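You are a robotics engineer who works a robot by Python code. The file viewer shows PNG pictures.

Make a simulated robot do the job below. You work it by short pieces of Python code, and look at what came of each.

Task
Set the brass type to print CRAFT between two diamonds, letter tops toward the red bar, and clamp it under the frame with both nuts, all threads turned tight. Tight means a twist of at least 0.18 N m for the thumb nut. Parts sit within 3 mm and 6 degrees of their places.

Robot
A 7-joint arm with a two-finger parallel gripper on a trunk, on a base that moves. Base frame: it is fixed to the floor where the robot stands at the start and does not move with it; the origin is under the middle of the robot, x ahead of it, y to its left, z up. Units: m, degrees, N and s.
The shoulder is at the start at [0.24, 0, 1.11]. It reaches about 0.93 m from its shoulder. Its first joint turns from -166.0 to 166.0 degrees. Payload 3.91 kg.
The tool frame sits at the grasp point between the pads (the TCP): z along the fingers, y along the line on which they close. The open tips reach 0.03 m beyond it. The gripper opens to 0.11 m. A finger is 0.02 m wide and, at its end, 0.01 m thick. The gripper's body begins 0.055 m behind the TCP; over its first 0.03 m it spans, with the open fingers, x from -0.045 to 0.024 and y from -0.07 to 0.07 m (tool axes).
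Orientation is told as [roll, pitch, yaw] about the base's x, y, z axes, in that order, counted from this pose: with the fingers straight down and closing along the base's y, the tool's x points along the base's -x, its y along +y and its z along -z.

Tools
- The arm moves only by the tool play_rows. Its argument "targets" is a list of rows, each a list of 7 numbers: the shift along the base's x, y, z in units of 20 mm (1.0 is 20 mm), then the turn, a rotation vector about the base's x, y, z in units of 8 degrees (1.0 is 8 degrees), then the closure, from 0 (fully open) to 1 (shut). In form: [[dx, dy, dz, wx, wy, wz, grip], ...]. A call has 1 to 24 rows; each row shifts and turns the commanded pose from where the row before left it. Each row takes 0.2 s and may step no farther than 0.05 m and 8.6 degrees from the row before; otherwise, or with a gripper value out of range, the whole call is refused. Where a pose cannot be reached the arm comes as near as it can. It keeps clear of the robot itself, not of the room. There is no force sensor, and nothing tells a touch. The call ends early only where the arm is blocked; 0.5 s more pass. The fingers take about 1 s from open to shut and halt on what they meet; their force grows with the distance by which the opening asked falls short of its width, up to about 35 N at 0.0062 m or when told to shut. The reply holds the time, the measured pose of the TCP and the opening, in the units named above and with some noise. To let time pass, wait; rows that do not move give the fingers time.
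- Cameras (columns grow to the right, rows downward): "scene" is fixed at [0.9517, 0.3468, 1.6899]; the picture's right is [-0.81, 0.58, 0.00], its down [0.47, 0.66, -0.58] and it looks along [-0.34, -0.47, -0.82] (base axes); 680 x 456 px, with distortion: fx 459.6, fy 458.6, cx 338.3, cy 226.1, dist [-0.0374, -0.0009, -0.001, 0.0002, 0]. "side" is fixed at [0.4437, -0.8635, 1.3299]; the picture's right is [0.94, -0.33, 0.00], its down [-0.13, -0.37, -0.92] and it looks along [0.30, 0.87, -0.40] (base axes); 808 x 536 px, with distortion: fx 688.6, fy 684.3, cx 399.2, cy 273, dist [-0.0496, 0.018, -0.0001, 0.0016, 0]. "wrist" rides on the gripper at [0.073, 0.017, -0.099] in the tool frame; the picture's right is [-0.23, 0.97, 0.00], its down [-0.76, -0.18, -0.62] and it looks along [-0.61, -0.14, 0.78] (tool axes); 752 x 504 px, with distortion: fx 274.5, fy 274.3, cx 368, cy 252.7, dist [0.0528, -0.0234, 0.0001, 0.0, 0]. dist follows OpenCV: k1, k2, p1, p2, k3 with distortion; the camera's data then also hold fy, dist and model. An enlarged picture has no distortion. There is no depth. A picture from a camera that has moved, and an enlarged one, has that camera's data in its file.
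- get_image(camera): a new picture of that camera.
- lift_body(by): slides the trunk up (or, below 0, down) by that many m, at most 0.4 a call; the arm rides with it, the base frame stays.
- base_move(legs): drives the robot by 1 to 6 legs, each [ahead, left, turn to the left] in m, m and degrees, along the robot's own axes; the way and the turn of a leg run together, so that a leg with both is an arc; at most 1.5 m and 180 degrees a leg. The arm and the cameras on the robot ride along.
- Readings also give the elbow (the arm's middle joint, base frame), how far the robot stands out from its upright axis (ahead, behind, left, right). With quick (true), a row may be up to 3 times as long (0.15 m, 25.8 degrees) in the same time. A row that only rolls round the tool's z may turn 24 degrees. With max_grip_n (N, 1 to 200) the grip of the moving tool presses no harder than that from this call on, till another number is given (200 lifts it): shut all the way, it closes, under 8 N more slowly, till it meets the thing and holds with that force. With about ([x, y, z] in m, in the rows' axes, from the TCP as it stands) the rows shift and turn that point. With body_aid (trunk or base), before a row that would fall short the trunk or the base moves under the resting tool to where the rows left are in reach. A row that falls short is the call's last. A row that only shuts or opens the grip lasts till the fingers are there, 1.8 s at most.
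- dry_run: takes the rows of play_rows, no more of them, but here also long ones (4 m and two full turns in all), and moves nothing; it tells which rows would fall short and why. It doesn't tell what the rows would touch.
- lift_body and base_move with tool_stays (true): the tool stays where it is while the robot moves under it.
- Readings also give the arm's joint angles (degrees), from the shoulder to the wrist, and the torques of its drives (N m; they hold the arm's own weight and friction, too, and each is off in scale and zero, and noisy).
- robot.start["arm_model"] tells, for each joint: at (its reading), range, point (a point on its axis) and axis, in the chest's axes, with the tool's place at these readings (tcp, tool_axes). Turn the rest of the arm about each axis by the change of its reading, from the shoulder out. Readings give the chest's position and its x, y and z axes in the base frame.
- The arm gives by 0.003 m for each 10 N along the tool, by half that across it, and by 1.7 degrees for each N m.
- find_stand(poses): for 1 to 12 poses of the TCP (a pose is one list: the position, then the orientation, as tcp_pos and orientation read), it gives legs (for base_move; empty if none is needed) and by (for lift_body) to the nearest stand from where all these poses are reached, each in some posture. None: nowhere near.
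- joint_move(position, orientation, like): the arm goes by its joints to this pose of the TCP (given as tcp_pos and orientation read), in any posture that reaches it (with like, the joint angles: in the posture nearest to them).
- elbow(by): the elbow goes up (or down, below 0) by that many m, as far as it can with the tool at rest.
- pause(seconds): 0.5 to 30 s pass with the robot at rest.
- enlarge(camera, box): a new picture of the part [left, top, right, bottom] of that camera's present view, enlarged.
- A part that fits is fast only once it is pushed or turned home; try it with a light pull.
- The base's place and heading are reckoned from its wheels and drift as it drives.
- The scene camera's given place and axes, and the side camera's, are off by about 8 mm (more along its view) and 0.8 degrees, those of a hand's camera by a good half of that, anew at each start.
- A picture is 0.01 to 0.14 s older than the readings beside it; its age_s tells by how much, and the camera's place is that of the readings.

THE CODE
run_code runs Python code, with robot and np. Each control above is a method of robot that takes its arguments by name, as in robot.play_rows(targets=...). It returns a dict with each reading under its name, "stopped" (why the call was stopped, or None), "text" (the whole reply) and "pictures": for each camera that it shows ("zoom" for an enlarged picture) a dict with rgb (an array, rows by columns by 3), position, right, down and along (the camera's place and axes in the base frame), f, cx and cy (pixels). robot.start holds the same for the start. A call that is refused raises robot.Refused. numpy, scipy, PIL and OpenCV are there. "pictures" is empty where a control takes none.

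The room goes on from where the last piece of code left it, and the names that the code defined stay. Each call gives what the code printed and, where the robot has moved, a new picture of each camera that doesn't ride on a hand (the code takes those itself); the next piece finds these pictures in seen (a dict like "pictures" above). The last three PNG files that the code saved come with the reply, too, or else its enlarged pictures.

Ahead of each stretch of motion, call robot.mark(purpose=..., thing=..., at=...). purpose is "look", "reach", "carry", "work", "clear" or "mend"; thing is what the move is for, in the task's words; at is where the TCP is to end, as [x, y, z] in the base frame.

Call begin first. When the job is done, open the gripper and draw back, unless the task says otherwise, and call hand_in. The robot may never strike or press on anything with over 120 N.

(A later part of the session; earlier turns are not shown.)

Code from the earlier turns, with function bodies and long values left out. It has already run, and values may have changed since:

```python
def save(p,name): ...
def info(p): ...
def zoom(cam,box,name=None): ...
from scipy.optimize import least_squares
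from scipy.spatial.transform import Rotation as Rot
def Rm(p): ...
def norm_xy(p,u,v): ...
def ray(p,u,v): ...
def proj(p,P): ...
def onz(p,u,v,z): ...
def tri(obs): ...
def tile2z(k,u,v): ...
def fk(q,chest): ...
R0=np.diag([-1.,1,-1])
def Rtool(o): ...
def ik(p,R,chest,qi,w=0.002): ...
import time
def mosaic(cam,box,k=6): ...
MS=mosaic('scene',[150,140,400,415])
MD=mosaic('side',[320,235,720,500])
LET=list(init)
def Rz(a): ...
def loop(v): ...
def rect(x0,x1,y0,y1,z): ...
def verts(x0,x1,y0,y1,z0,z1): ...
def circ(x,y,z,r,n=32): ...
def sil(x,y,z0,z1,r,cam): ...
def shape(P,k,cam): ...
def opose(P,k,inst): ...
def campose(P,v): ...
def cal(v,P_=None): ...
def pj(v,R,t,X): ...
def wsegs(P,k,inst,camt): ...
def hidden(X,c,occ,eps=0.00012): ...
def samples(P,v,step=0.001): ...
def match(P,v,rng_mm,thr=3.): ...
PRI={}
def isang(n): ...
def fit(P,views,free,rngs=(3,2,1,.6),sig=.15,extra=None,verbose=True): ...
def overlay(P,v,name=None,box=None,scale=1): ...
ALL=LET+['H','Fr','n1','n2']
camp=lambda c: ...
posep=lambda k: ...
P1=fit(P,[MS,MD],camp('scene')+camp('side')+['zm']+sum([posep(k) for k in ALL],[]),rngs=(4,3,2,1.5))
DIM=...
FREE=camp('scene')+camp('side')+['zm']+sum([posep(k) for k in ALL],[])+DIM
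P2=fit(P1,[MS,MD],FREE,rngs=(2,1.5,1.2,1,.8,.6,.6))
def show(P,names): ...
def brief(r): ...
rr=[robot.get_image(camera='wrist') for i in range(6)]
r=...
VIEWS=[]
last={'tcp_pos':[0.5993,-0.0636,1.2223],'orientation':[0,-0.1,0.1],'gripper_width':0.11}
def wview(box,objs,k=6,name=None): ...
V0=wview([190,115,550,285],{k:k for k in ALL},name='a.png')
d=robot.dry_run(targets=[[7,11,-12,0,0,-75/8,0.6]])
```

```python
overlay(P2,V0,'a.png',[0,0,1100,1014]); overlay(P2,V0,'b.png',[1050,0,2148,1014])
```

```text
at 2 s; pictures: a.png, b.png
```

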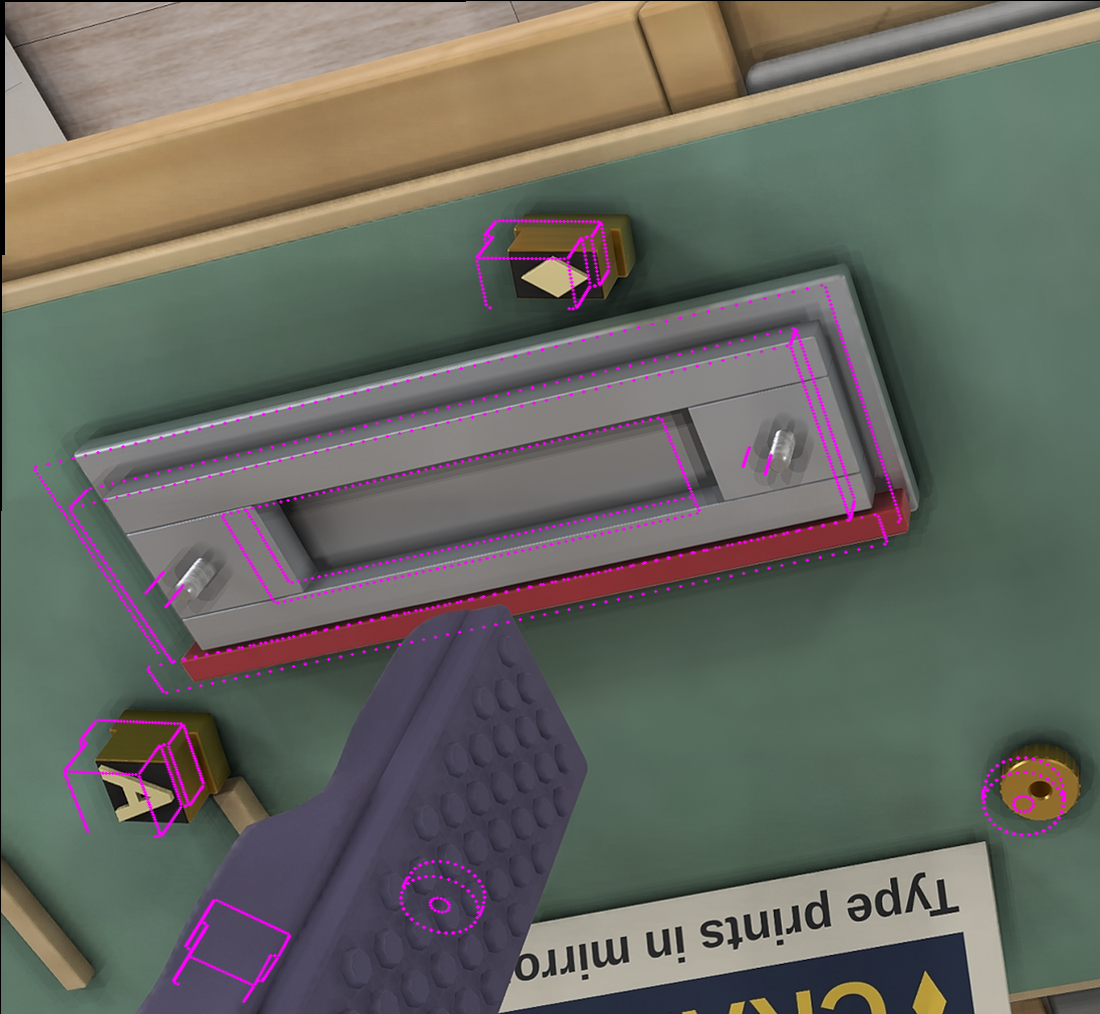

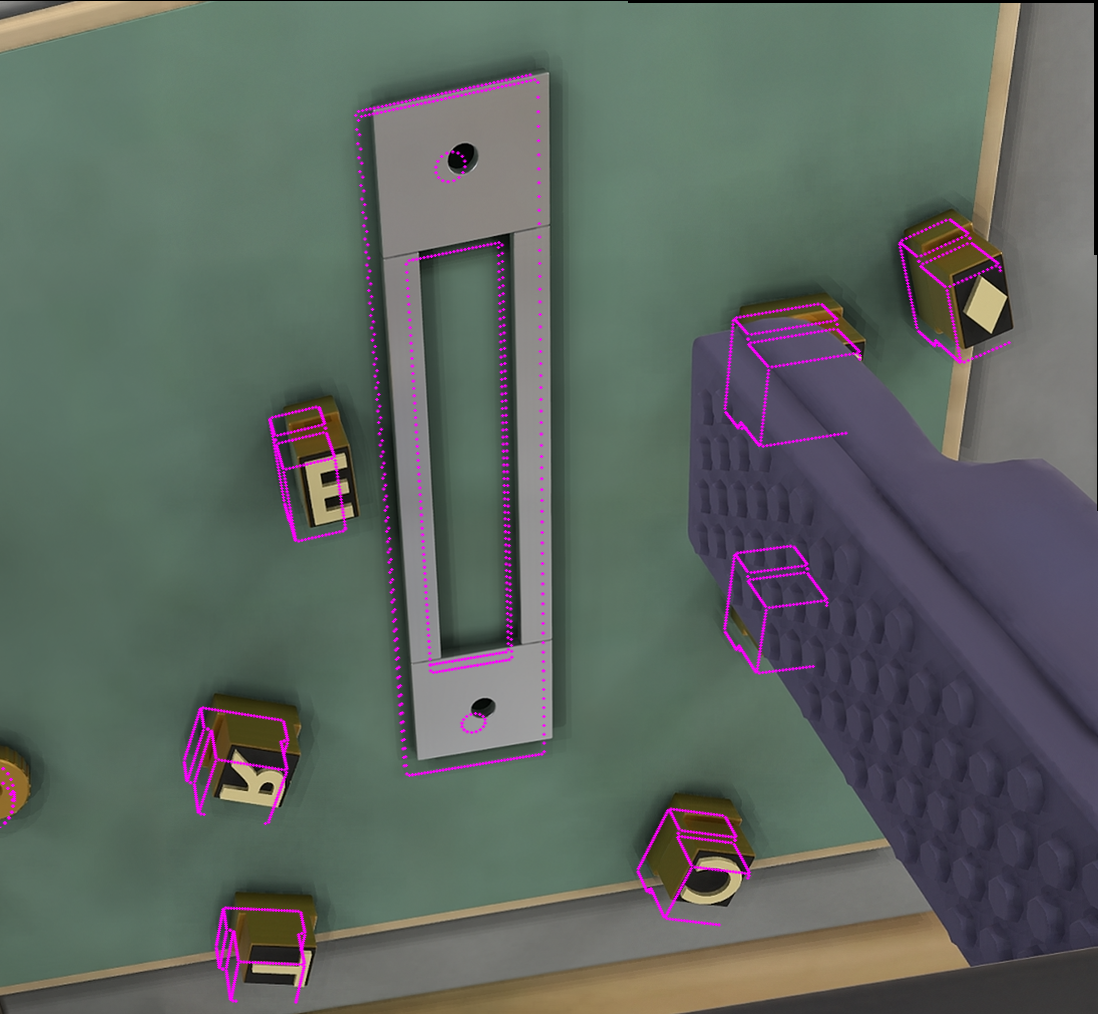

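```python
def opt(P,inst,loc): R,t=opose(P,None,inst); return R@np.array(loc)+t
def gocc(tcp,ori,gw,m=.001):
    h=gw/2
    O=[('b',-.01-m,.01+m,h-m,h+.0105+m,-.06,.03+m),('b',-.01-m,.01+m,-h-.0105-m,-h+m,-.06,.03+m),
       ('b',-.011-m,.011+m,h,h+.019+m,-.06,.004),('b',-.011-m,.011+m,-h-.019-m,-h,-.06,.004),
       ('b',-.045,.025,-.075,.075,-.14,-.052)]
    return [(Rtool(ori),np.array(tcp),O)]
def manual(P,v,pts,free):
    P=dict(P)
    def f(x):
        Q=dict(P);Q.update(zip(free,x)); R,t=campose(Q,v)
        return np.r_[np.concatenate([(pj(v,R,t,opt(Q,i,l))-u)/3 for i,l,u in pts]),[(Q[n]-PRI[n][0])/PRI[n][1] if n in PRI else 0 for n in free]]
    s=least_squares(f,[P[n] for n in free],x_scale=[1 if isang(n) else .001 for n in free]); P.update(zip(free,map(float,s.x))); print('px',np.round(s.fun[:2*len(pts)]*3,1)); return P
sd=P2['H_sd']/2; sl=P2['H_sl']/2; sw=P2['H_sw']/2; zt=P2['H_zt']
pts=[('Fr',(0,-sd,.0044),(1512,158)),('Fr',(0,sd,.0044),(1532,708)),('n2',(0,0,.01),(1040,789)),('H',(-sw,sl,zt),(688,407)),('H',(sw,sl,zt),(724,500)),('H',(-sw,-sl,zt),(252,506)),('D1',(0,0,.0297),(554,277)),('D2',(0,0,.0297),(2036,304))]
P3=manual(P2,V0,pts,camp('wrist')); show(P3,camp('wrist'))
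V0['occ']=gocc(V0['tcp'],V0['ori'],.11,.004); V0['skip']=('F','n1','G','P')
P3['H_pl']=.232
FREE=camp('scene')+camp('side')+camp('wrist')+['zm']+sum([posep(k) for k in ALL],[])+DIM
P3=fit(P3,[MS,MD,V0],FREE,rngs=(1.5,1.2,1,.8,.6,.6))
show(P3,FREE)
overlay(P3,V0,'a.png',[0,0,1100,1014]); overlay(P3,V0,'b.png',[1050,0,2148,1014])
```

```text
px [-0.2 -0.3  1.6 -0.4 -0.1 -0.2 -2.3 -0.2 -0.6  1.   0.8 -1.5 -0.8  1.1  1.   0.9]
wrist_tx -4.63; wrist_ty 4.01; wrist_tz -7.41; wrist_rx -0.10; wrist_ry -0.09; wrist_rz 0.12
n 10806 median mm 0.089
scene_tx 0.51; scene_ty 5.93; scene_tz -0.93; scene_rx 0.02; scene_ry -0.34; scene_rz -0.29; side_tx 0.64; side_ty 5.42; side_tz 4.97; side_rx -0.13; side_ry 0.42; side_rz 0.21; wrist_tx -1.87; wrist_ty 1.01; wrist_tz -2.27; wrist_rx -0.10; wrist_ry 0.10; wrist_rz 0.19; zm 872.99; A_x 773.80; A_y -408.64; A_a 73.86; F_x 852.05; F_y -420.07; F_a -141.44; D1_x 647.65; D1_y -209.71; D1_a 76.16; R_x 853.70; R_y -43.36; R_a 66.24; T_x 938.55; T_y -46.91; T_a 73.41; C_x 932.09; C_y 100.70; C_a 158.20; D2_x 742.88; D2_y 163.68; D2_a 15.41; E_x 756.96; E_y -9.24; E_a 1.78; P_x 833.32; P_y 122.17; P_a -4.37; G_x 757.36; G_y 122.49; G_a 177.11; H_x 705.60; H_y -257.23; H_a -0.16; Fr_x 771.93; Fr_y 35.43; Fr_a -91.40; n1_x 849.52; n1_y -339.19; n2_x 852.28; n2_y -130.86; bd 22.89; fd 27.75; fh 11.78; ph 27.82; H_zb 12.53; H_zt 24.02; H_sl 131.50; H_sw 29.49; H_bl 212.70; H_bw 52.49; H_pl 233.42; H_pw 71.40; H_sd 178.34; H_sr 2.99; H_r0 25.90; H_r1 35.74; H_rl 228.92; H_rz 24.71; Fr_l 212.53; Fr_w 44.47; Fr_t 4.47; Fr_sl 133.67; Fr_sw 25.22; Fr_hr 3.81; N_r 13.53; N_z0 2.20; N_z1 10.18; N_hr 3.30; A_w 24.91; F_w 15.53; D1_w 12.87; R_w 21.83; T_w 18.81; C_w 20.03; D2_w 12.79; E_w 14.15; P_w 17.18; G_w 23.18
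at 2 s; pictures: a.png, b.png
```

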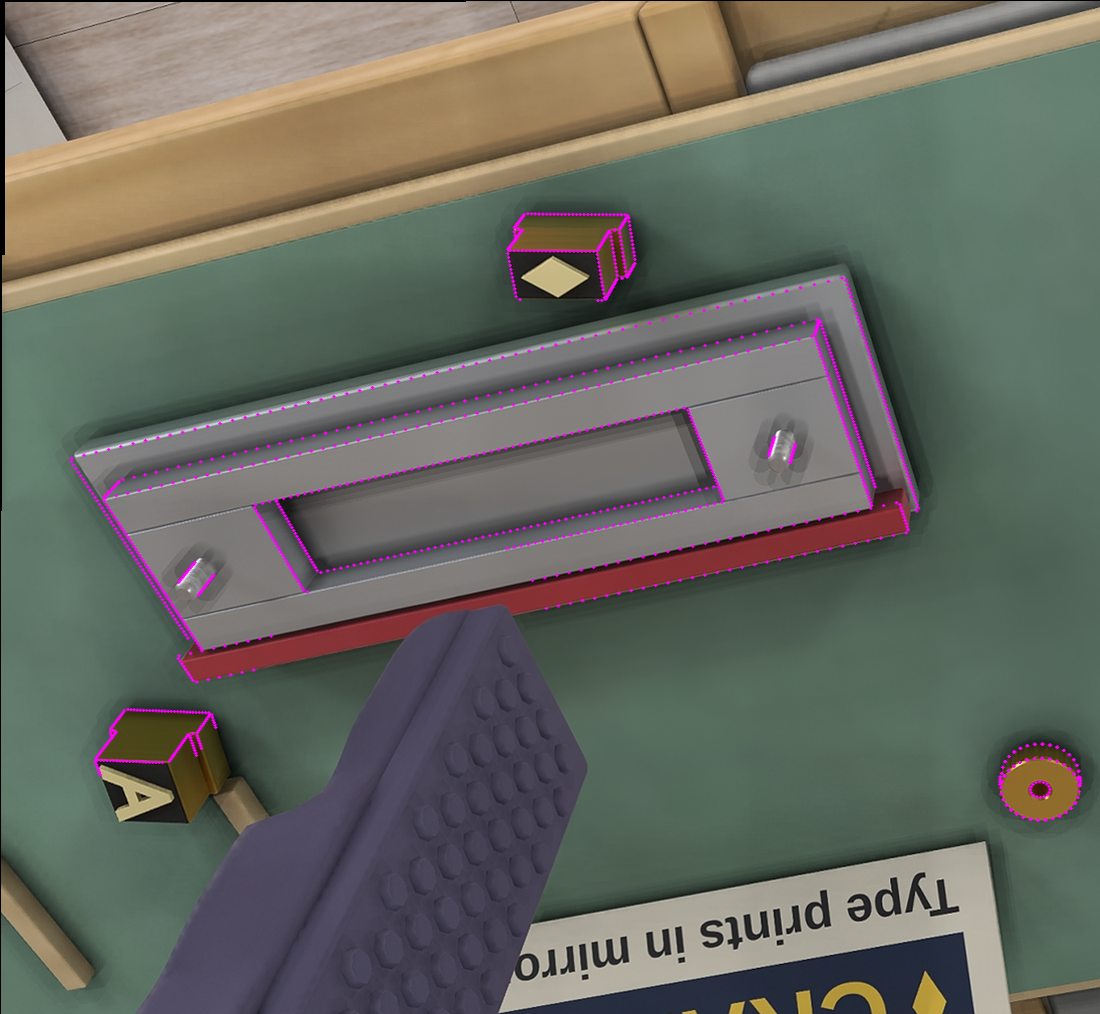

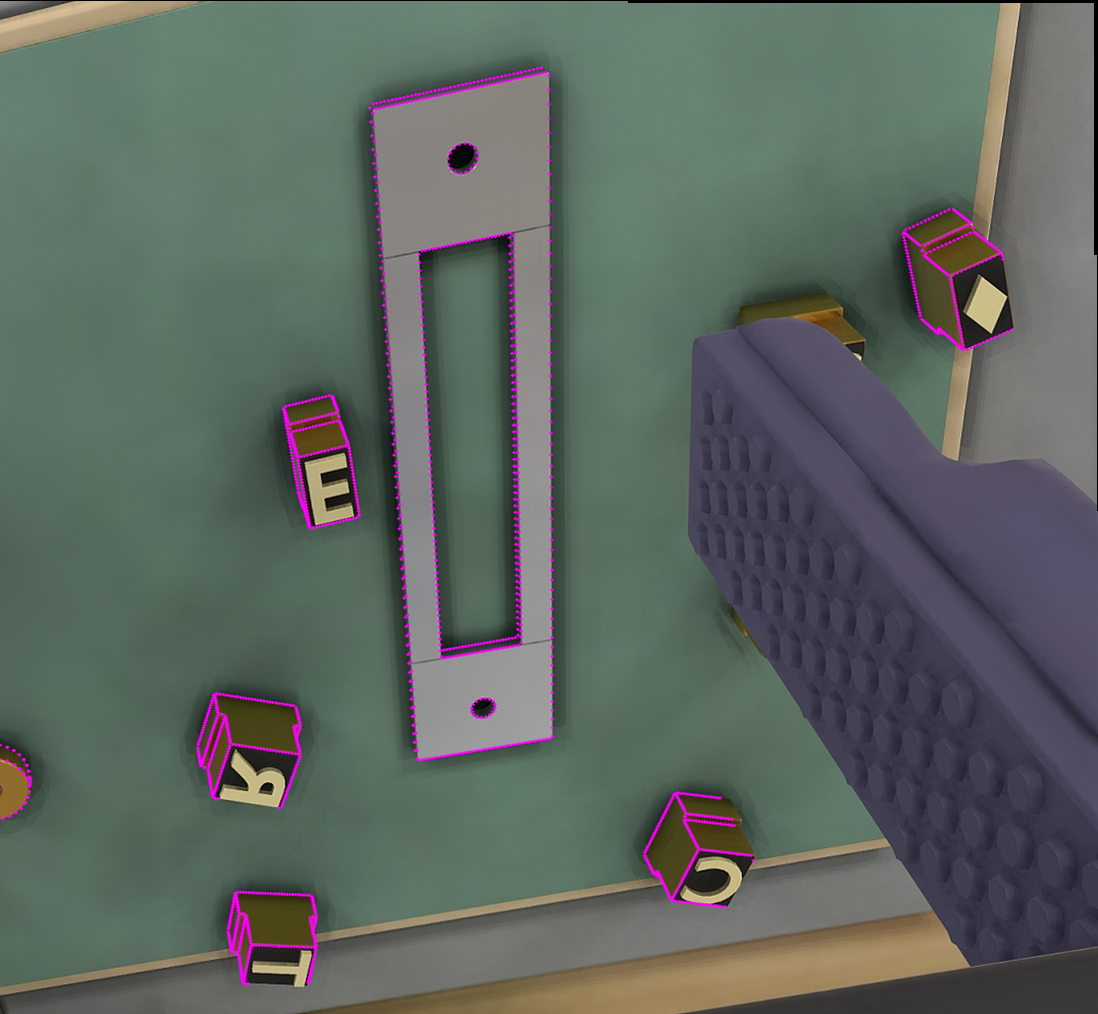

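```python
P=P3
cmd={'p':np.array([0.5993,-0.0636,1.2223]),'yaw':0.0,'g':0.0}
LOG=[]
def G(w): return float(np.clip(1-w/0.11,0,1))
def note(r):
    global last
    if 'tcp_pos' in r:
        last={k:r[k] for k in r if k not in('pictures',)}
        LOG.append((cmd['p'].copy(),cmd['yaw'],cmd['g'],last))
        print('t',r['time'],'tcp',r['tcp_pos'],'d',np.round((np.array(r['tcp_pos'])-cmd['p'])*1000,1),'ori',r['orientation'],'yawcmd',round(cmd['yaw'],2),'w',r['gripper_width'],'q',r['joint angles'],'tq',r['joint torques'],'chz',r['chest position'][2],'STOP' if r['stopped'] else '',r['stopped'] or '')
    return r
def torows(W):
    rows=[];p=cmd['p'].copy();y=cmd['yaw']
    for w in W:
        rows.append([*map(float,(np.array(w[:3])-p)/.02),0.,0.,float((w[3]-y)/8),float(w[4])]);p=np.array(w[:3]);y=w[3]
    return rows
def play(W,**kw):
    W=[list(w) for w in W]; n=int(np.ceil(len(W)/24)); per=int(np.ceil(len(W)/n))
    for i in range(0,len(W),per):
        part=W[i:i+per]; r=robot.play_rows(targets=torows(part),**kw)
        cmd['p']=np.array(part[-1][:3]);cmd['yaw']=part[-1][3];cmd['g']=part[-1][4]
        note(r)
        if r['stopped']: print(r['text']); raise RuntimeError('stopped')
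    return r
def plan(pts,yaw=None,g=None,vmax=.042,v0=.012,v1=.006,span=(0,1),gspan=(0,1),rad=.04,acc=.014):
    pts=[cmd['p'].copy()]+[np.array(p,float) for p in pts]; D=[pts[0]]
    for i in range(1,len(pts)):
        if i<len(pts)-1:
            a,b,c=pts[i-1],pts[i],pts[i+1]; la,lb=np.linalg.norm(b-a),np.linalg.norm(c-b)
            s=b-(b-a)/la*min(rad,la*.5); e=b+(c-b)/lb*min(rad,lb*.5)
            D+=list(np.linspace(D[-1],s,60)[1:]); D+=[(1-t)**2*s+2*t*(1-t)*b+t*t*e for t in np.linspace(0,1,40)[1:]]
        else: D+=list(np.linspace(D[-1],pts[i],80)[1:])
    D=np.array(D); ds=np.linalg.norm(np.diff(D,axis=0),axis=1); s=np.r_[0,np.cumsum(ds)]; L=max(s[-1],1e-9); u=s/L
    yaw=cmd['yaw'] if yaw is None else yaw; g=cmd['g'] if g is None else g
    sm=(s[1:]+s[:-1])/2; v=np.minimum(vmax,np.minimum(np.sqrt(v0**2+2*acc*sm),np.sqrt(v1**2+2*acc*.7*np.maximum(L-sm,0))))
    c=ds/v; inside=(sm/L>=span[0])&(sm/L<=span[1]); fr=np.r_[0,np.cumsum(c*inside)]; fr/=fr[-1]
    Y=cmd['yaw']+(yaw-cmd['yaw'])*fr; c=np.maximum(c,abs(np.diff(Y))/8.45); C=np.r_[0,np.cumsum(c)]
    Gs=cmd['g']+(g-cmd['g'])*np.clip((u-gspan[0])/(gspan[1]-gspan[0]),0,1)
    N=max(1,int(np.ceil(C[-1]))); cc=np.linspace(0,C[-1],N+1)[1:]
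    return np.stack([np.interp(cc,C,x) for x in(D[:,0],D[:,1],D[:,2],Y,Gs)],1)
def dry(W):
    W=list(W); k=max(1,int(np.ceil(len(W)/24))); W2=W[k-1::k]; 
    if len(W)%k: W2.append(W[-1])
    return robot.dry_run(targets=torows(W2[:24]))['text']
tgt=np.array([P['D2_x'],P['D2_y'],0.968])
W=plan([tgt+[0,0,.05],tgt],yaw=P['D2_a']-90,g=G(.042),span=(0,.9),gspan=(0,.7)); print(len(W),dry(W))
robot.mark(purpose='reach',thing='first diamond',at=[P['D2_x'],P['D2_y'],0.92])
r=play(W)
save(robot.get_image(camera='wrist')['pictures']['wrist'],'a.png')
```

```text
12 every row is in reach
t 4.6 tcp [0.7447, 0.165, 0.9674] d [ 1.8  1.3 -0.6] ori [-0.3, 0.0, -74.6] yawcmd -74.59 w 0.042 q [24.5, 105.4, -91.0, 111.8, -75.8, 83.5, -18.9] tq [1.48, 14.31, 8.61, -1.92, -0.04, -0.03, -0.11] chz 1.1093
at 5 s; pictures: scene, side, a.png
```

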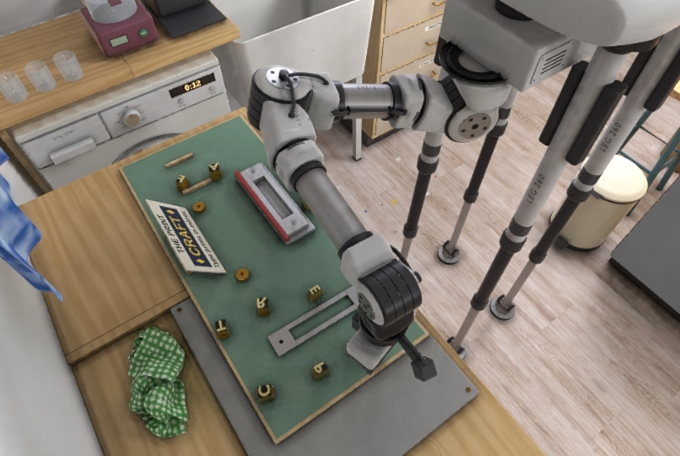

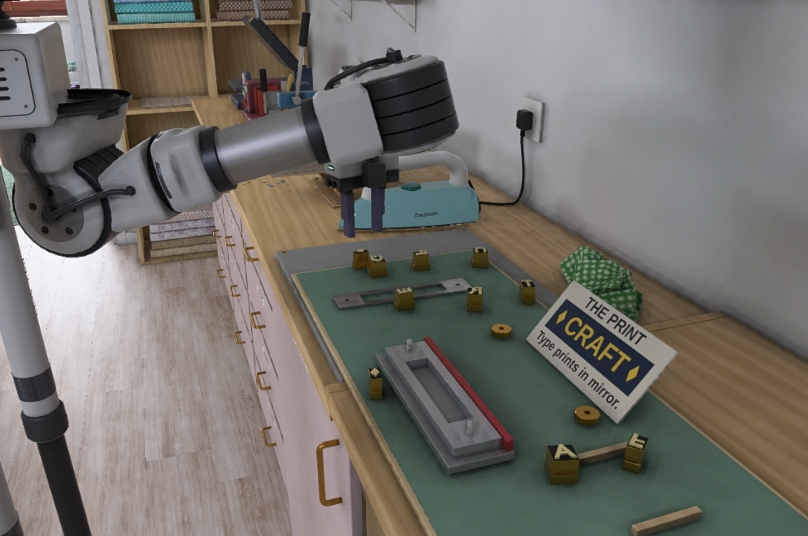

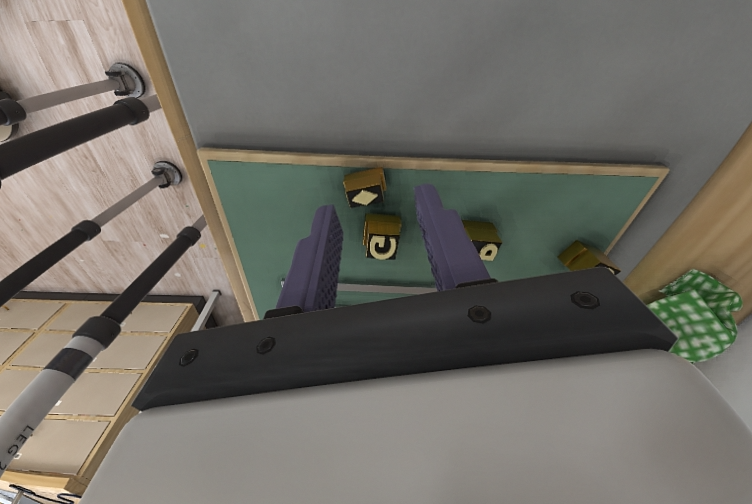

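```python
V1=wview([290,155,625,305],{k:k for k in('D2','G','P','C','Fr')}); V1['occ']=gocc(V1['tcp'],V1['ori'],V1['gw'],.003)
overlay(P,V1,'a.png',[0,0,1400,900])
SF1=mosaic('side',[300,185,434,274]); SF1['objs']={k:k for k in('D2','G','P')}
overlay(P,SF1,'b.png',None,1.5)
print(last['elbow'])
```

```text
[0.6865, -0.1904, 1.2051]
at 5 s; pictures: a.png, b.png
```

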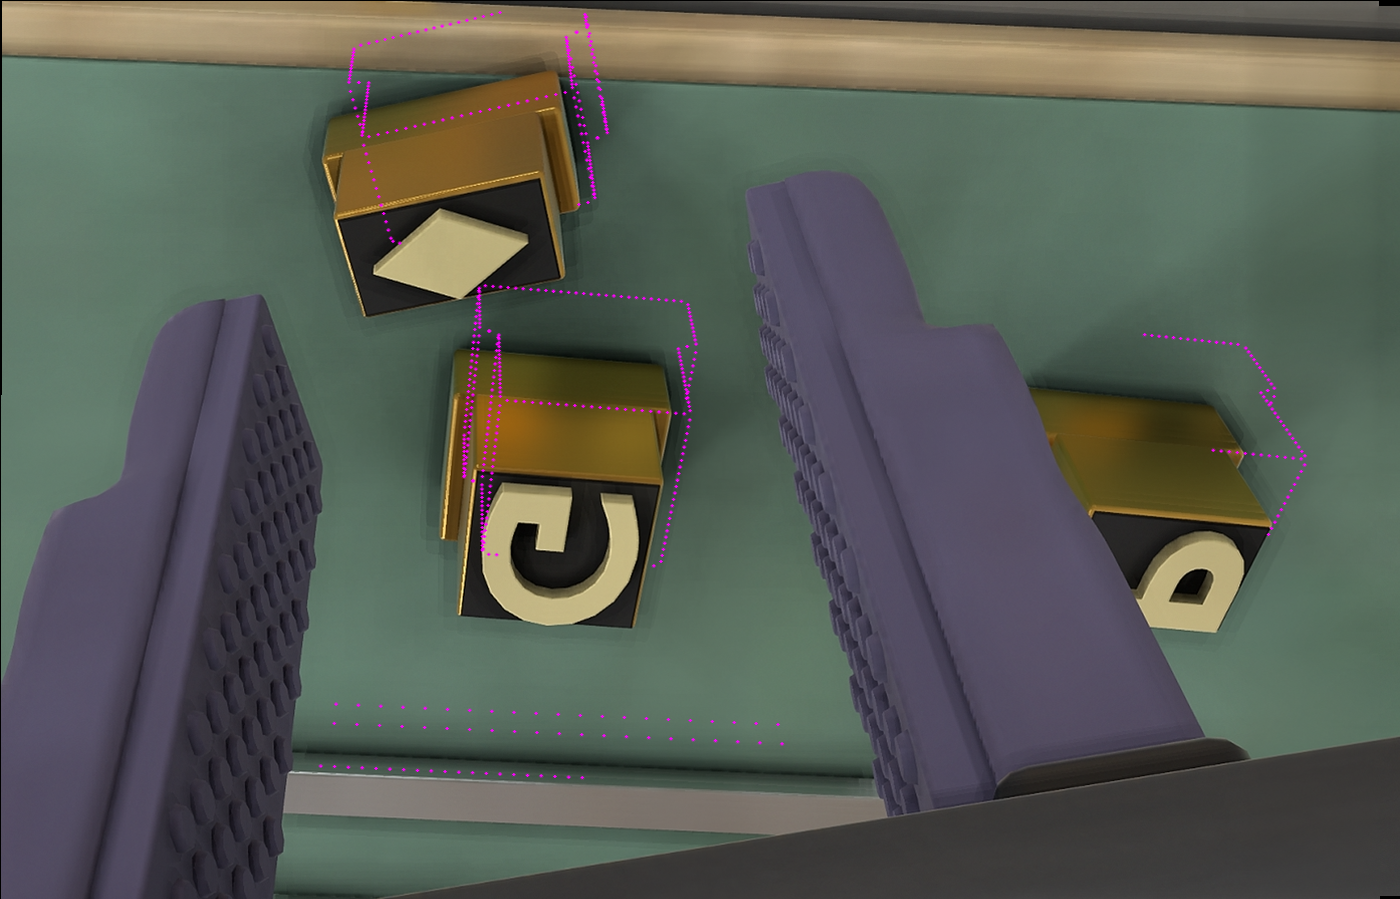

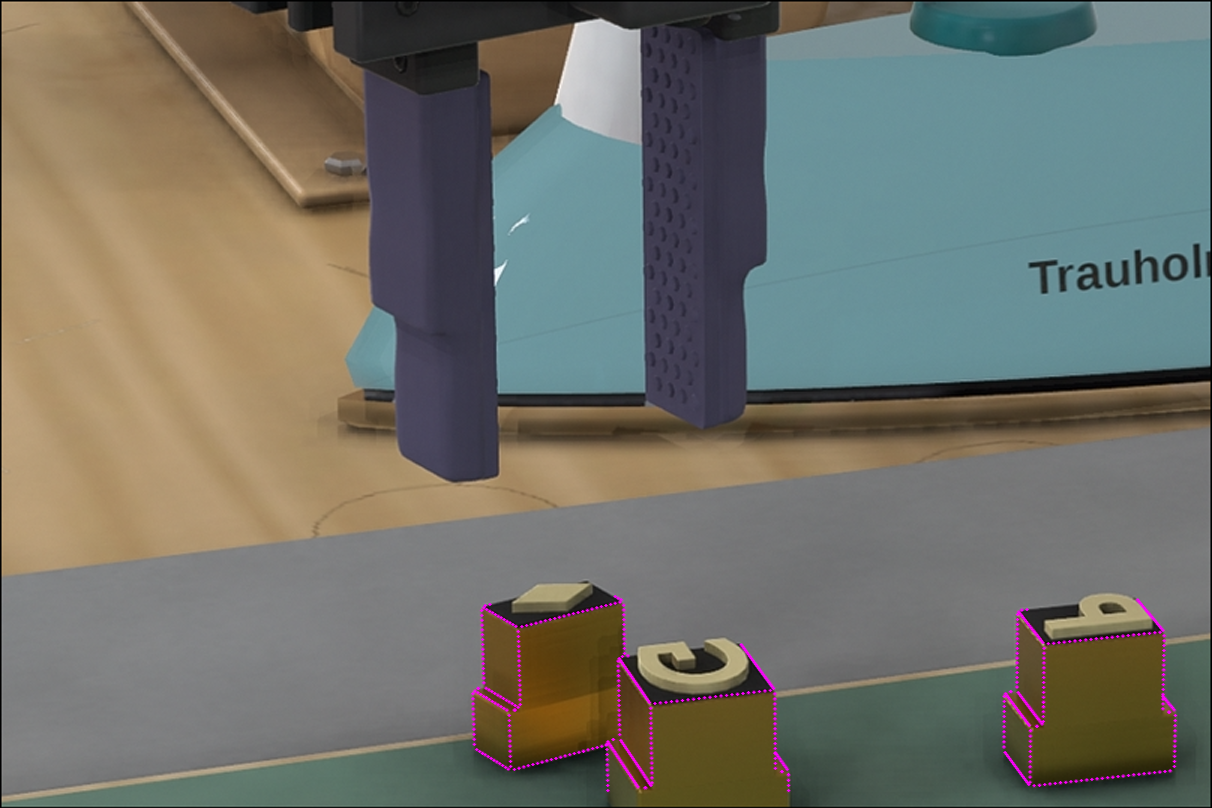

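```python
for v in VIEWS:
    Rt=Rtool(v['ori']); print(Rt.T@(v['position']-v['tcp']), (Rm(v)@Rt).ravel())
w0=robot.start['pictures']['wrist']; Rt=Rtool(robot.start['orientation']); print(Rt.T@(w0['position']-robot.start['tcp_pos']),(Rm(w0)@Rt).ravel())
```

```text
[ 0.0732  0.0173 -0.099 ] [-0.2278  0.9737  0.     -0.7633 -0.1785 -0.6209 -0.6046 -0.1415  0.7839]
[ 0.0729  0.0157 -0.0985] [-0.2275  0.9738 -0.0009 -0.7617 -0.1785 -0.6228 -0.6066 -0.1409  0.7824]
[ 0.0727  0.0161 -0.0981] [-0.2266  0.974   0.     -0.7621 -0.1773 -0.6227 -0.6065 -0.1411  0.7825]
at 5 s; pictures: none, as the robot has not moved
```

```python
M_t=np.array([0.073,0.0166,-0.0986]); M_R=Rm({'right':[-0.2273,0.9738,0],'down':[-0.7624,-0.1781,-0.6221],'along':[-0.6059,-0.1412,0.7829]})
TOOL={}
def regtool(v,P):
    Rc=Rm(v).T@M_R; Rr=Rtool(v['ori']); Rt=Rot.from_matrix([Rc,Rr]).mean().as_matrix()
    t=(v['tcp']+np.array(v['position'])-Rt@M_t)/2
    TOOL[v['id']]=dict(t=t,R=Rt,gw=v['gw'],cmd=(cmd['p'].copy(),cmd['yaw']))
    for s in 'xyz':
        PRI[v['id']+'_t'+s]=(0,.0006); PRI[v['id']+'_r'+s]=(0,.15); P[v['id']+'_t'+s]=0.;P[v['id']+'_r'+s]=0.
    P[v['id']+'_gw']=v['gw']; PRI[v['id']+'_gw']=(v['gw'],.0003)
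def toolpose(P,n):
    T_=TOOL[n]; Q=Rot.from_rotvec(np.radians([P[n+'_r'+s] for s in 'xyz'])).as_matrix()
    return Q@T_['R'],T_['t']+np.array([P[n+'_t'+s] for s in 'xyz'])
def campose(P,v):
    c=v['cam']
    if c=='wrist':
        Rt,tt=toolpose(P,v['id']); R=M_R@Rt.T; t=tt+Rt@M_t
    else:
        if 'R_' not in v: v['R_']=Rm(v)
        R=v['R_']; t=np.array(v['position'],float)
    d=np.array([P[c+'_t'+s] for s in 'xyz']); r=np.radians([P[c+'_r'+s] for s in 'xyz'])
    return Rot.from_rotvec(r).as_matrix().T@R,t+R.T@d
def opose(P,k,inst):
    if isinstance(inst,tuple):
        n,h=inst; Rt,tt=toolpose(P,n)
        if h is None: return Rt,tt
        Rh=Rt@R0   # hand frame, z up
        R=Rot.from_euler('xy',[P[h+'_rx'],P[h+'_ry']],degrees=True).as_matrix()@Rz(P[h+'_a'])
        return Rh@R,tt+Rh@np.array([P[h+'_x'],P[h+'_y'],P[h+'_z']])
    R=Rz(P.get(inst+'_a',0.))
    if inst+'_rx' in P: R=Rot.from_euler('xy',[P[inst+'_rx'],P[inst+'_ry']],degrees=True).as_matrix()@R
    return R,np.array([P[inst+'_x'],P[inst+'_y'],P['zm']+P.get(inst+'_z',0.)])
def fingers(P,gw):
    S=[];O=[]
    for s in(-1,1):
        y=s*(gw/2+P['fg_o']); w0,w1,zt=P['fg_w0']/2,P['fg_w1']/2,P['fg_z']; y2=s*(gw/2+P['fg_o']+.0045)
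        for e in(-1,1): S+=[[(e*w0,y,-.04),(e*w1,y,zt-.001)],[(e*w1*.98,y+s*.0005,zt),(e*w1*.98,y2,zt)]]
        S+=[[(-w1+.001,y,zt),(w1-.001,y,zt)]]
        lo,hi=sorted([y+s*.0002,y+s*.0105]); O.append(('b',-min(w0,w1)+.0005,min(w0,w1)-.0005,lo,hi,-.06,zt-.0003))
    return np.array(S),O
def wsegs(P,k,inst,camt):
    R,t=opose(P,k,inst)
    S,O=fingers(P,P[inst[0]+'_gw']) if k=='fg' else shape(P,k,R.T@(camt-t))
    return S@R.T+t,(R,t,O)
def samples(P,v,step=None):
    step=step or v.get('step',.001)
    Rc,tc=campose(P,v); W={k:wsegs(P,k,i,tc) for k,i in v['objs'].items()}
    occ=[w[1] for w in W.values()]; out={}
    g=[]
    if 'id' in v:
        Rt,tt=toolpose(P,v['id']); g=[(Rt,tt,gocc([0,0,0],[0,0,0],P[v['id']+'_gw'],v.get('gm',.0006))[0][2])]
    for k,(S,_) in W.items():
        if k in v.get('skip',()): continue
        L=np.linalg.norm(S[:,1]-S[:,0],axis=1); I=[];Tt=[]
        for i,l in enumerate(L):
            n=int(max(1,min(l/step,80))); m=min(.5,.0008/max(l,1e-9)) if l>.0028 else .5
            tt_=np.linspace(m,1-m,n) if n>1 else [.5]
            I+=[i]*len(tt_);Tt+=list(tt_)
        I=np.array(I);Tt=np.array(Tt); X=S[I,0]+(S[I,1]-S[I,0])*Tt[:,None]
        oc=occ+(g if k!='fg' else [(a,b,c[-1:]) for a,b,c in g])
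        ok=~hidden(X,tc,oc)&(((X-tc)@Rc[2])>.03)
        u=pj(v,Rc,tc,X); h,w=v['rgb'].shape[:2]; ok&=(u[:,0]>14)&(u[:,0]<w-14)&(u[:,1]>14)&(u[:,1]<h-14)
        e=S[I,1]-S[I,0]; e/=np.linalg.norm(e,axis=1)[:,None]
        d=pj(v,Rc,tc,X+e*1e-4)-u; d/=np.linalg.norm(d,axis=1)[:,None]+1e-12
        ppm=v['f']/((X-tc)@Rc[2])/1000
        out[k]=(I[ok],Tt[ok],u[ok],d[ok],ppm[ok])
    return out
def isang(n): return n.endswith(('_a','_rx','_ry','_rz')) and n!='H_rz'
P.update(fg_o=0.0003,fg_w0=.02,fg_w1=.02,fg_z=.03)
PRI.update(fg_o=(.0003,.0005),fg_w0=(.02,.001),fg_w1=(.02,.001),fg_z=(.03,.0003))
for v in(V0,V1): regtool(v,P); v.pop('occ',None); v['gm']=.002
SF1['id']='v1'
b=P['bd']/2; H=P['ph']
def top4(k,P=P): b=P['bd']/2;w=P[k+'_w']/2;H=P['ph']; return [(b,w,H),(b,-w,H),(-b,-w,H),(-b,w,H)]
# manual points: object corners and fingertip corners
obs=[(V1,'D2',l,u) for l,u in zip(top4('D2'),[(543,175),(566,278),(365,317),(335,217)])]
obs+=[(V1,'G',l,u) for l,u in zip(top4('G'),[(458,616),(474,469),(664,482),(634,628)])]
obs+=[(V1,('v1',None),(.01,.021,.03),(746,187)),(V1,('v1',None),(.01,-.021,.03),(262,295)),(V1,('v1',None),(-.01,-.021,.03),(323,467))]
obs+=[(V0,('v0',None),(.01,.055,.03),(1743,340)),(V0,('v0',None),(-.01,.055,.03),(1739,543)),(V0,('v0',None),(.01,-.055,.03),(507,605)),(V0,('v0',None),(-.01,-.055,.03),(589,768))]
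obs+=[(SF1,('v1',None),(-.01,.021,.03),(705/1.5,429/1.5)),(SF1,('v1',None),(.01,.021,.03),(645/1.5,402/1.5)),(SF1,('v1',None),(-.01,-.021,.03),(499/1.5,476/1.5))]
# keep the existing relation between the fixed views, V0 and the objects as virtual points
for v in(MS,MD,V0):
    Pold=dict(P); R_,t_=(campose(P,v) if v is not V0 else (None,None))
    if v is V0:
        c='wrist';R=Rm(v); t_=np.array(v['position'])+R.T@np.array([P[c+'_t'+s] for s in 'xyz']); R_=Rot.from_rotvec(np.radians([P[c+'_r'+s] for s in 'xyz'])).as_matrix().T@R
    for k in ('A','D1','C','D2','T','G','R'):
        for l in [(0,0,0),(0,0,H)]: obs.append((v,k,l,pj(v,R_,t_,opt(P,k,l))))
XY=[n for n in P if n.endswith('_x') and n[:-2] in ALL]
def gmove(P,g):
    Q=dict(P); R=Rz(g[3]); c=np.array([.78,-.1,0])
    for n in XY:
        k=n[:-2]; p=c+R@((np.array([P[k+'_x'],P[k+'_y'],0])-c)*(1+g[4]))+[g[0],g[1],0]; Q[k+'_x'],Q[k+'_y']=p[:2]
        if k+'_a' in Q: Q[k+'_a']+=g[3]
    Q['zm']+=g[2]; return Q
fr=camp('scene')+camp('side')+camp('wrist')+camp('v0')+camp('v1')
def f(x):
    Q=gmove(P,x[:5]);Q.update(zip(fr,x[5:])); r=[]
    for v,i,l,u in obs: R,t=campose(Q,v); r.append((pj(v,R,t,opt(Q,i,l))-u)/3)
    return np.r_[np.concatenate(r),[(Q[n]-PRI[n][0])/PRI[n][1] for n in fr]]
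s=least_squares(f,np.r_[np.zeros(5),[P[n] for n in fr]],x_scale=np.r_[.001,.001,.001,.1,.001,[.1 if isang(n) else .001 for n in fr]])
print(s.x[:5],np.round(s.fun[:36]*3,1)); P4=gmove(P,s.x[:5]);P4.update(zip(fr,map(float,s.x[5:]))); show(P4,fr+['zm'])
V0['objs']['fg']=('v0',None);V1['objs']['fg']=('v1',None);SF1['objs']['fg']=('v1',None)
overlay(P4,V1,'a.png',[0,0,1400,900]);overlay(P4,SF1,'b.png',None,1.5)
```

```text
[-0.0045 -0.0016  0.0068  0.2212 -0.0142] [ 1.  -4.8  1.9 -0.1 -0.9  3.4 -3.5 -0.3 -1.2  2.1 -0.9 -1.2  1.5 -0.1  2.1  2.4 -7.2  2.3  4.7 -5.5  6.4  3.5 -0.4 -2.3 -1.9  3.9 -3.  -4.3  2.3
  2.8 -3.2 -0.7 -2.7 -2.8  2.8 -1.9]
scene_tx 1.60; scene_ty -0.69; scene_tz 8.50; scene_rx 0.02; scene_ry -0.36; scene_rz -0.52; side_tx 1.28; side_ty 1.08; side_tz 11.61; side_rx -0.14; side_ry 0.20; side_rz 0.16; wrist_tx -4.77; wrist_ty 0.47; wrist_tz -2.69; wrist_rx -0.20; wrist_ry 0.19; wrist_rz 0.05; v0_tx -0.26; v0_ty 0.05; v0_tz 0.19; v0_rx 0.02; v0_ry 0.08; v0_rz 0.02; v1_tx 0.26; v1_ty -0.08; v1_tz -0.12; v1_rx -0.06; v1_ry 0.00; v1_rz 0.02; zm 879.79
at 5 s; pictures: a.png, b.png
```

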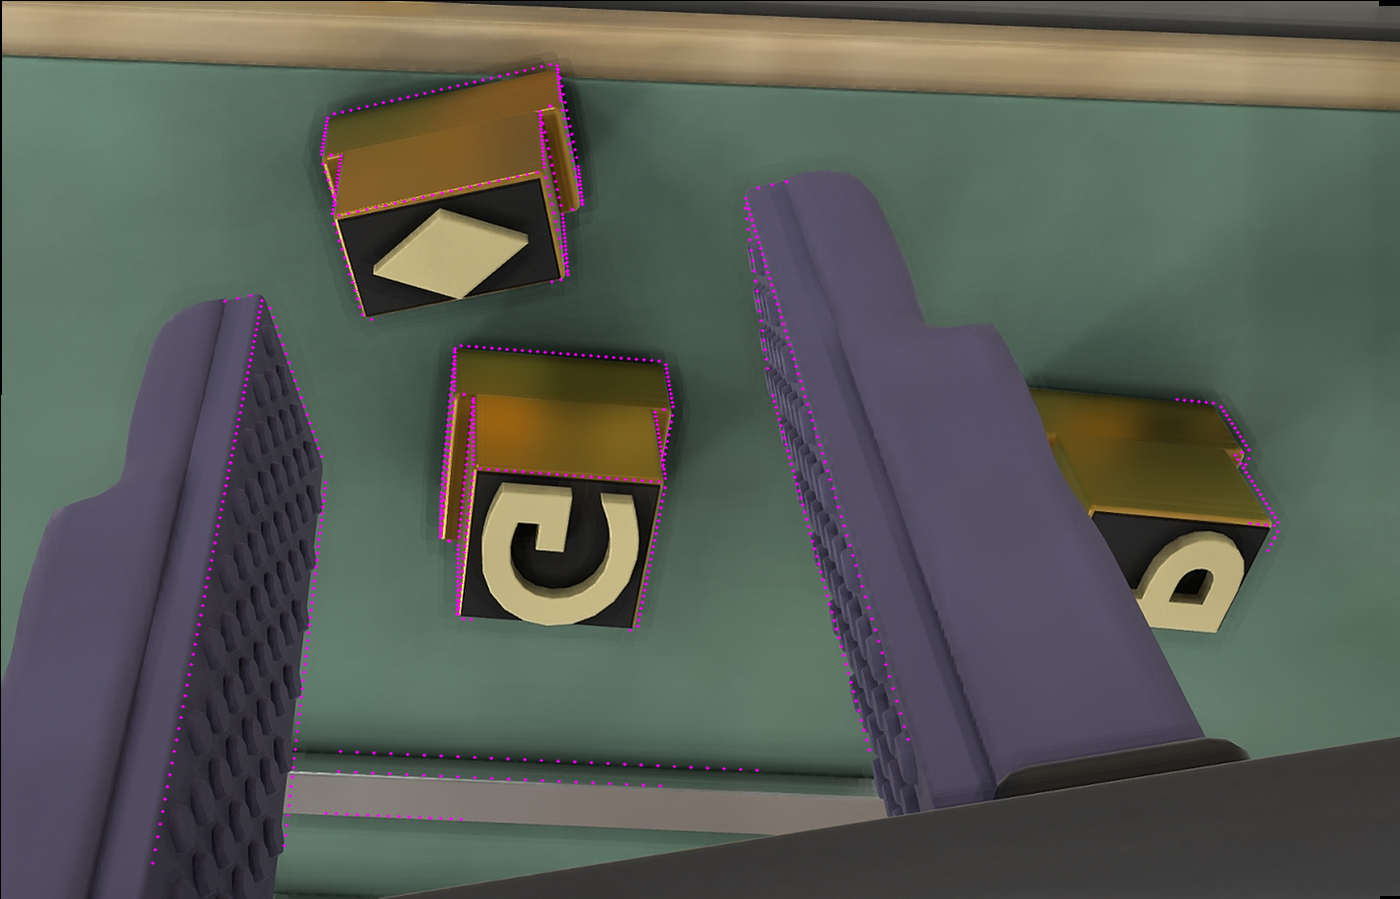

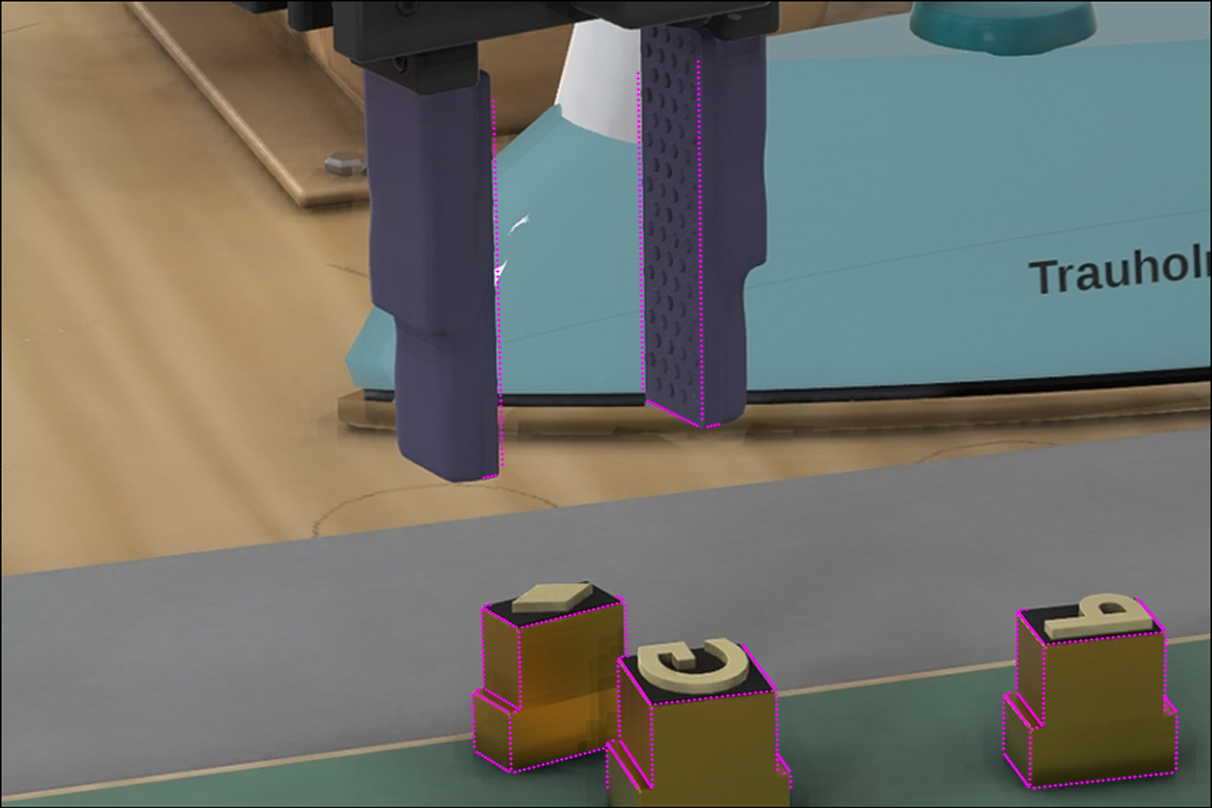

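```python
for n in DIM: P4[n]*=1+s.x[4]
FG=['fg_o','fg_w0','fg_w1','fg_z']
FREE=camp('scene')+camp('side')+camp('wrist')+camp('v0')+camp('v1')+['v1_gw','zm']+sum([posep(k) for k in ALL],[])+DIM+FG
V1['step']=.0006
t0=time.time()
P5=fit(P4,[MS,MD,V0,V1,SF1],FREE,rngs=(1.2,1,.8,.6,.5,.4)); print(time.time()-t0)
show(P5,FREE); show(fit.sd,['zm','D2_x','D2_y','H_x','H_y','H_sl']+camp('wrist'))
overlay(P5,V1,'a.png',[200,0,900,700],2);overlay(P5,SF1,'b.png',None,1.5)
```

```text
n 13867 median mm 0.084
24.744563102722168
scene_tx 2.79; scene_ty -1.25; scene_tz 7.51; scene_rx 0.03; scene_ry -0.38; scene_rz -0.34; side_tx -1.98; side_ty 0.60; side_tz 10.90; side_rx -0.12; side_ry 0.36; side_rz 0.19; wrist_tx -4.33; wrist_ty 1.40; wrist_tz -5.30; wrist_rx -0.08; wrist_ry 0.00; wrist_rz 0.16; v0_tx -0.08; v0_ty -0.00; v0_tz -0.24; v0_rx 0.09; v0_ry 0.01; v0_rz 0.08; v1_tx 0.10; v1_ty -0.04; v1_tz 0.30; v1_rx 0.04; v1_ry 0.05; v1_rz -0.05; v1_gw 41.71; zm 881.06; A_x 768.85; A_y -406.42; A_a 74.19; F_x 846.07; F_y -417.56; F_a -141.63; D1_x 644.14; D1_y -210.19; D1_a 76.34; R_x 847.32; R_y -45.79; R_a 66.29; T_x 931.05; T_y -49.20; T_a 73.49; C_x 924.50; C_y 96.47; C_a 158.04; D2_x 737.73; D2_y 158.42; D2_a 15.28; E_x 751.81; E_y -12.22; E_a 1.82; P_x 826.97; P_y 117.49; P_a -4.17; G_x 752.09; G_y 117.77; G_a 177.23; H_x 701.39; H_y -257.03; H_a -0.10; Fr_x 766.52; Fr_y 31.88; Fr_a -91.34; n1_x 843.49; n1_y -337.77; n2_x 846.01; n2_y -132.14; bd 22.56; fd 27.36; fh 11.63; ph 27.45; H_zb 12.40; H_zt 23.72; H_sl 129.80; H_sw 29.09; H_bl 209.93; H_bw 51.81; H_pl 230.36; H_pw 70.47; H_sd 176.00; H_sr 2.95; H_r0 25.56; H_r1 35.27; H_rl 225.95; H_rz 24.40; Fr_l 209.72; Fr_w 43.88; Fr_t 4.44; Fr_sl 131.90; Fr_sw 24.89; Fr_hr 3.76; N_r 13.35; N_z0 2.19; N_z1 10.05; N_hr 3.26; A_w 24.49;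 F_w 15.24; D1_w 12.74; R_w 21.53; T_w 18.56; C_w 19.77; D2_w 12.65; E_w 13.95; P_w 16.96; G_w 22.84; fg_o 1.01; fg_w0 19.65; fg_w1 19.67; fg_z 30.01
zm 0.65; D2_x 0.49; D2_y 0.49; H_x 0.71; H_y 0.74; H_sl 0.27; wrist_tx 0.16; wrist_ty 0.31; wrist_tz 0.41; wrist_rx 0.09; wrist_ry 0.06; wrist_rz 0.06
at 5 s; pictures: a.png, b.png
```

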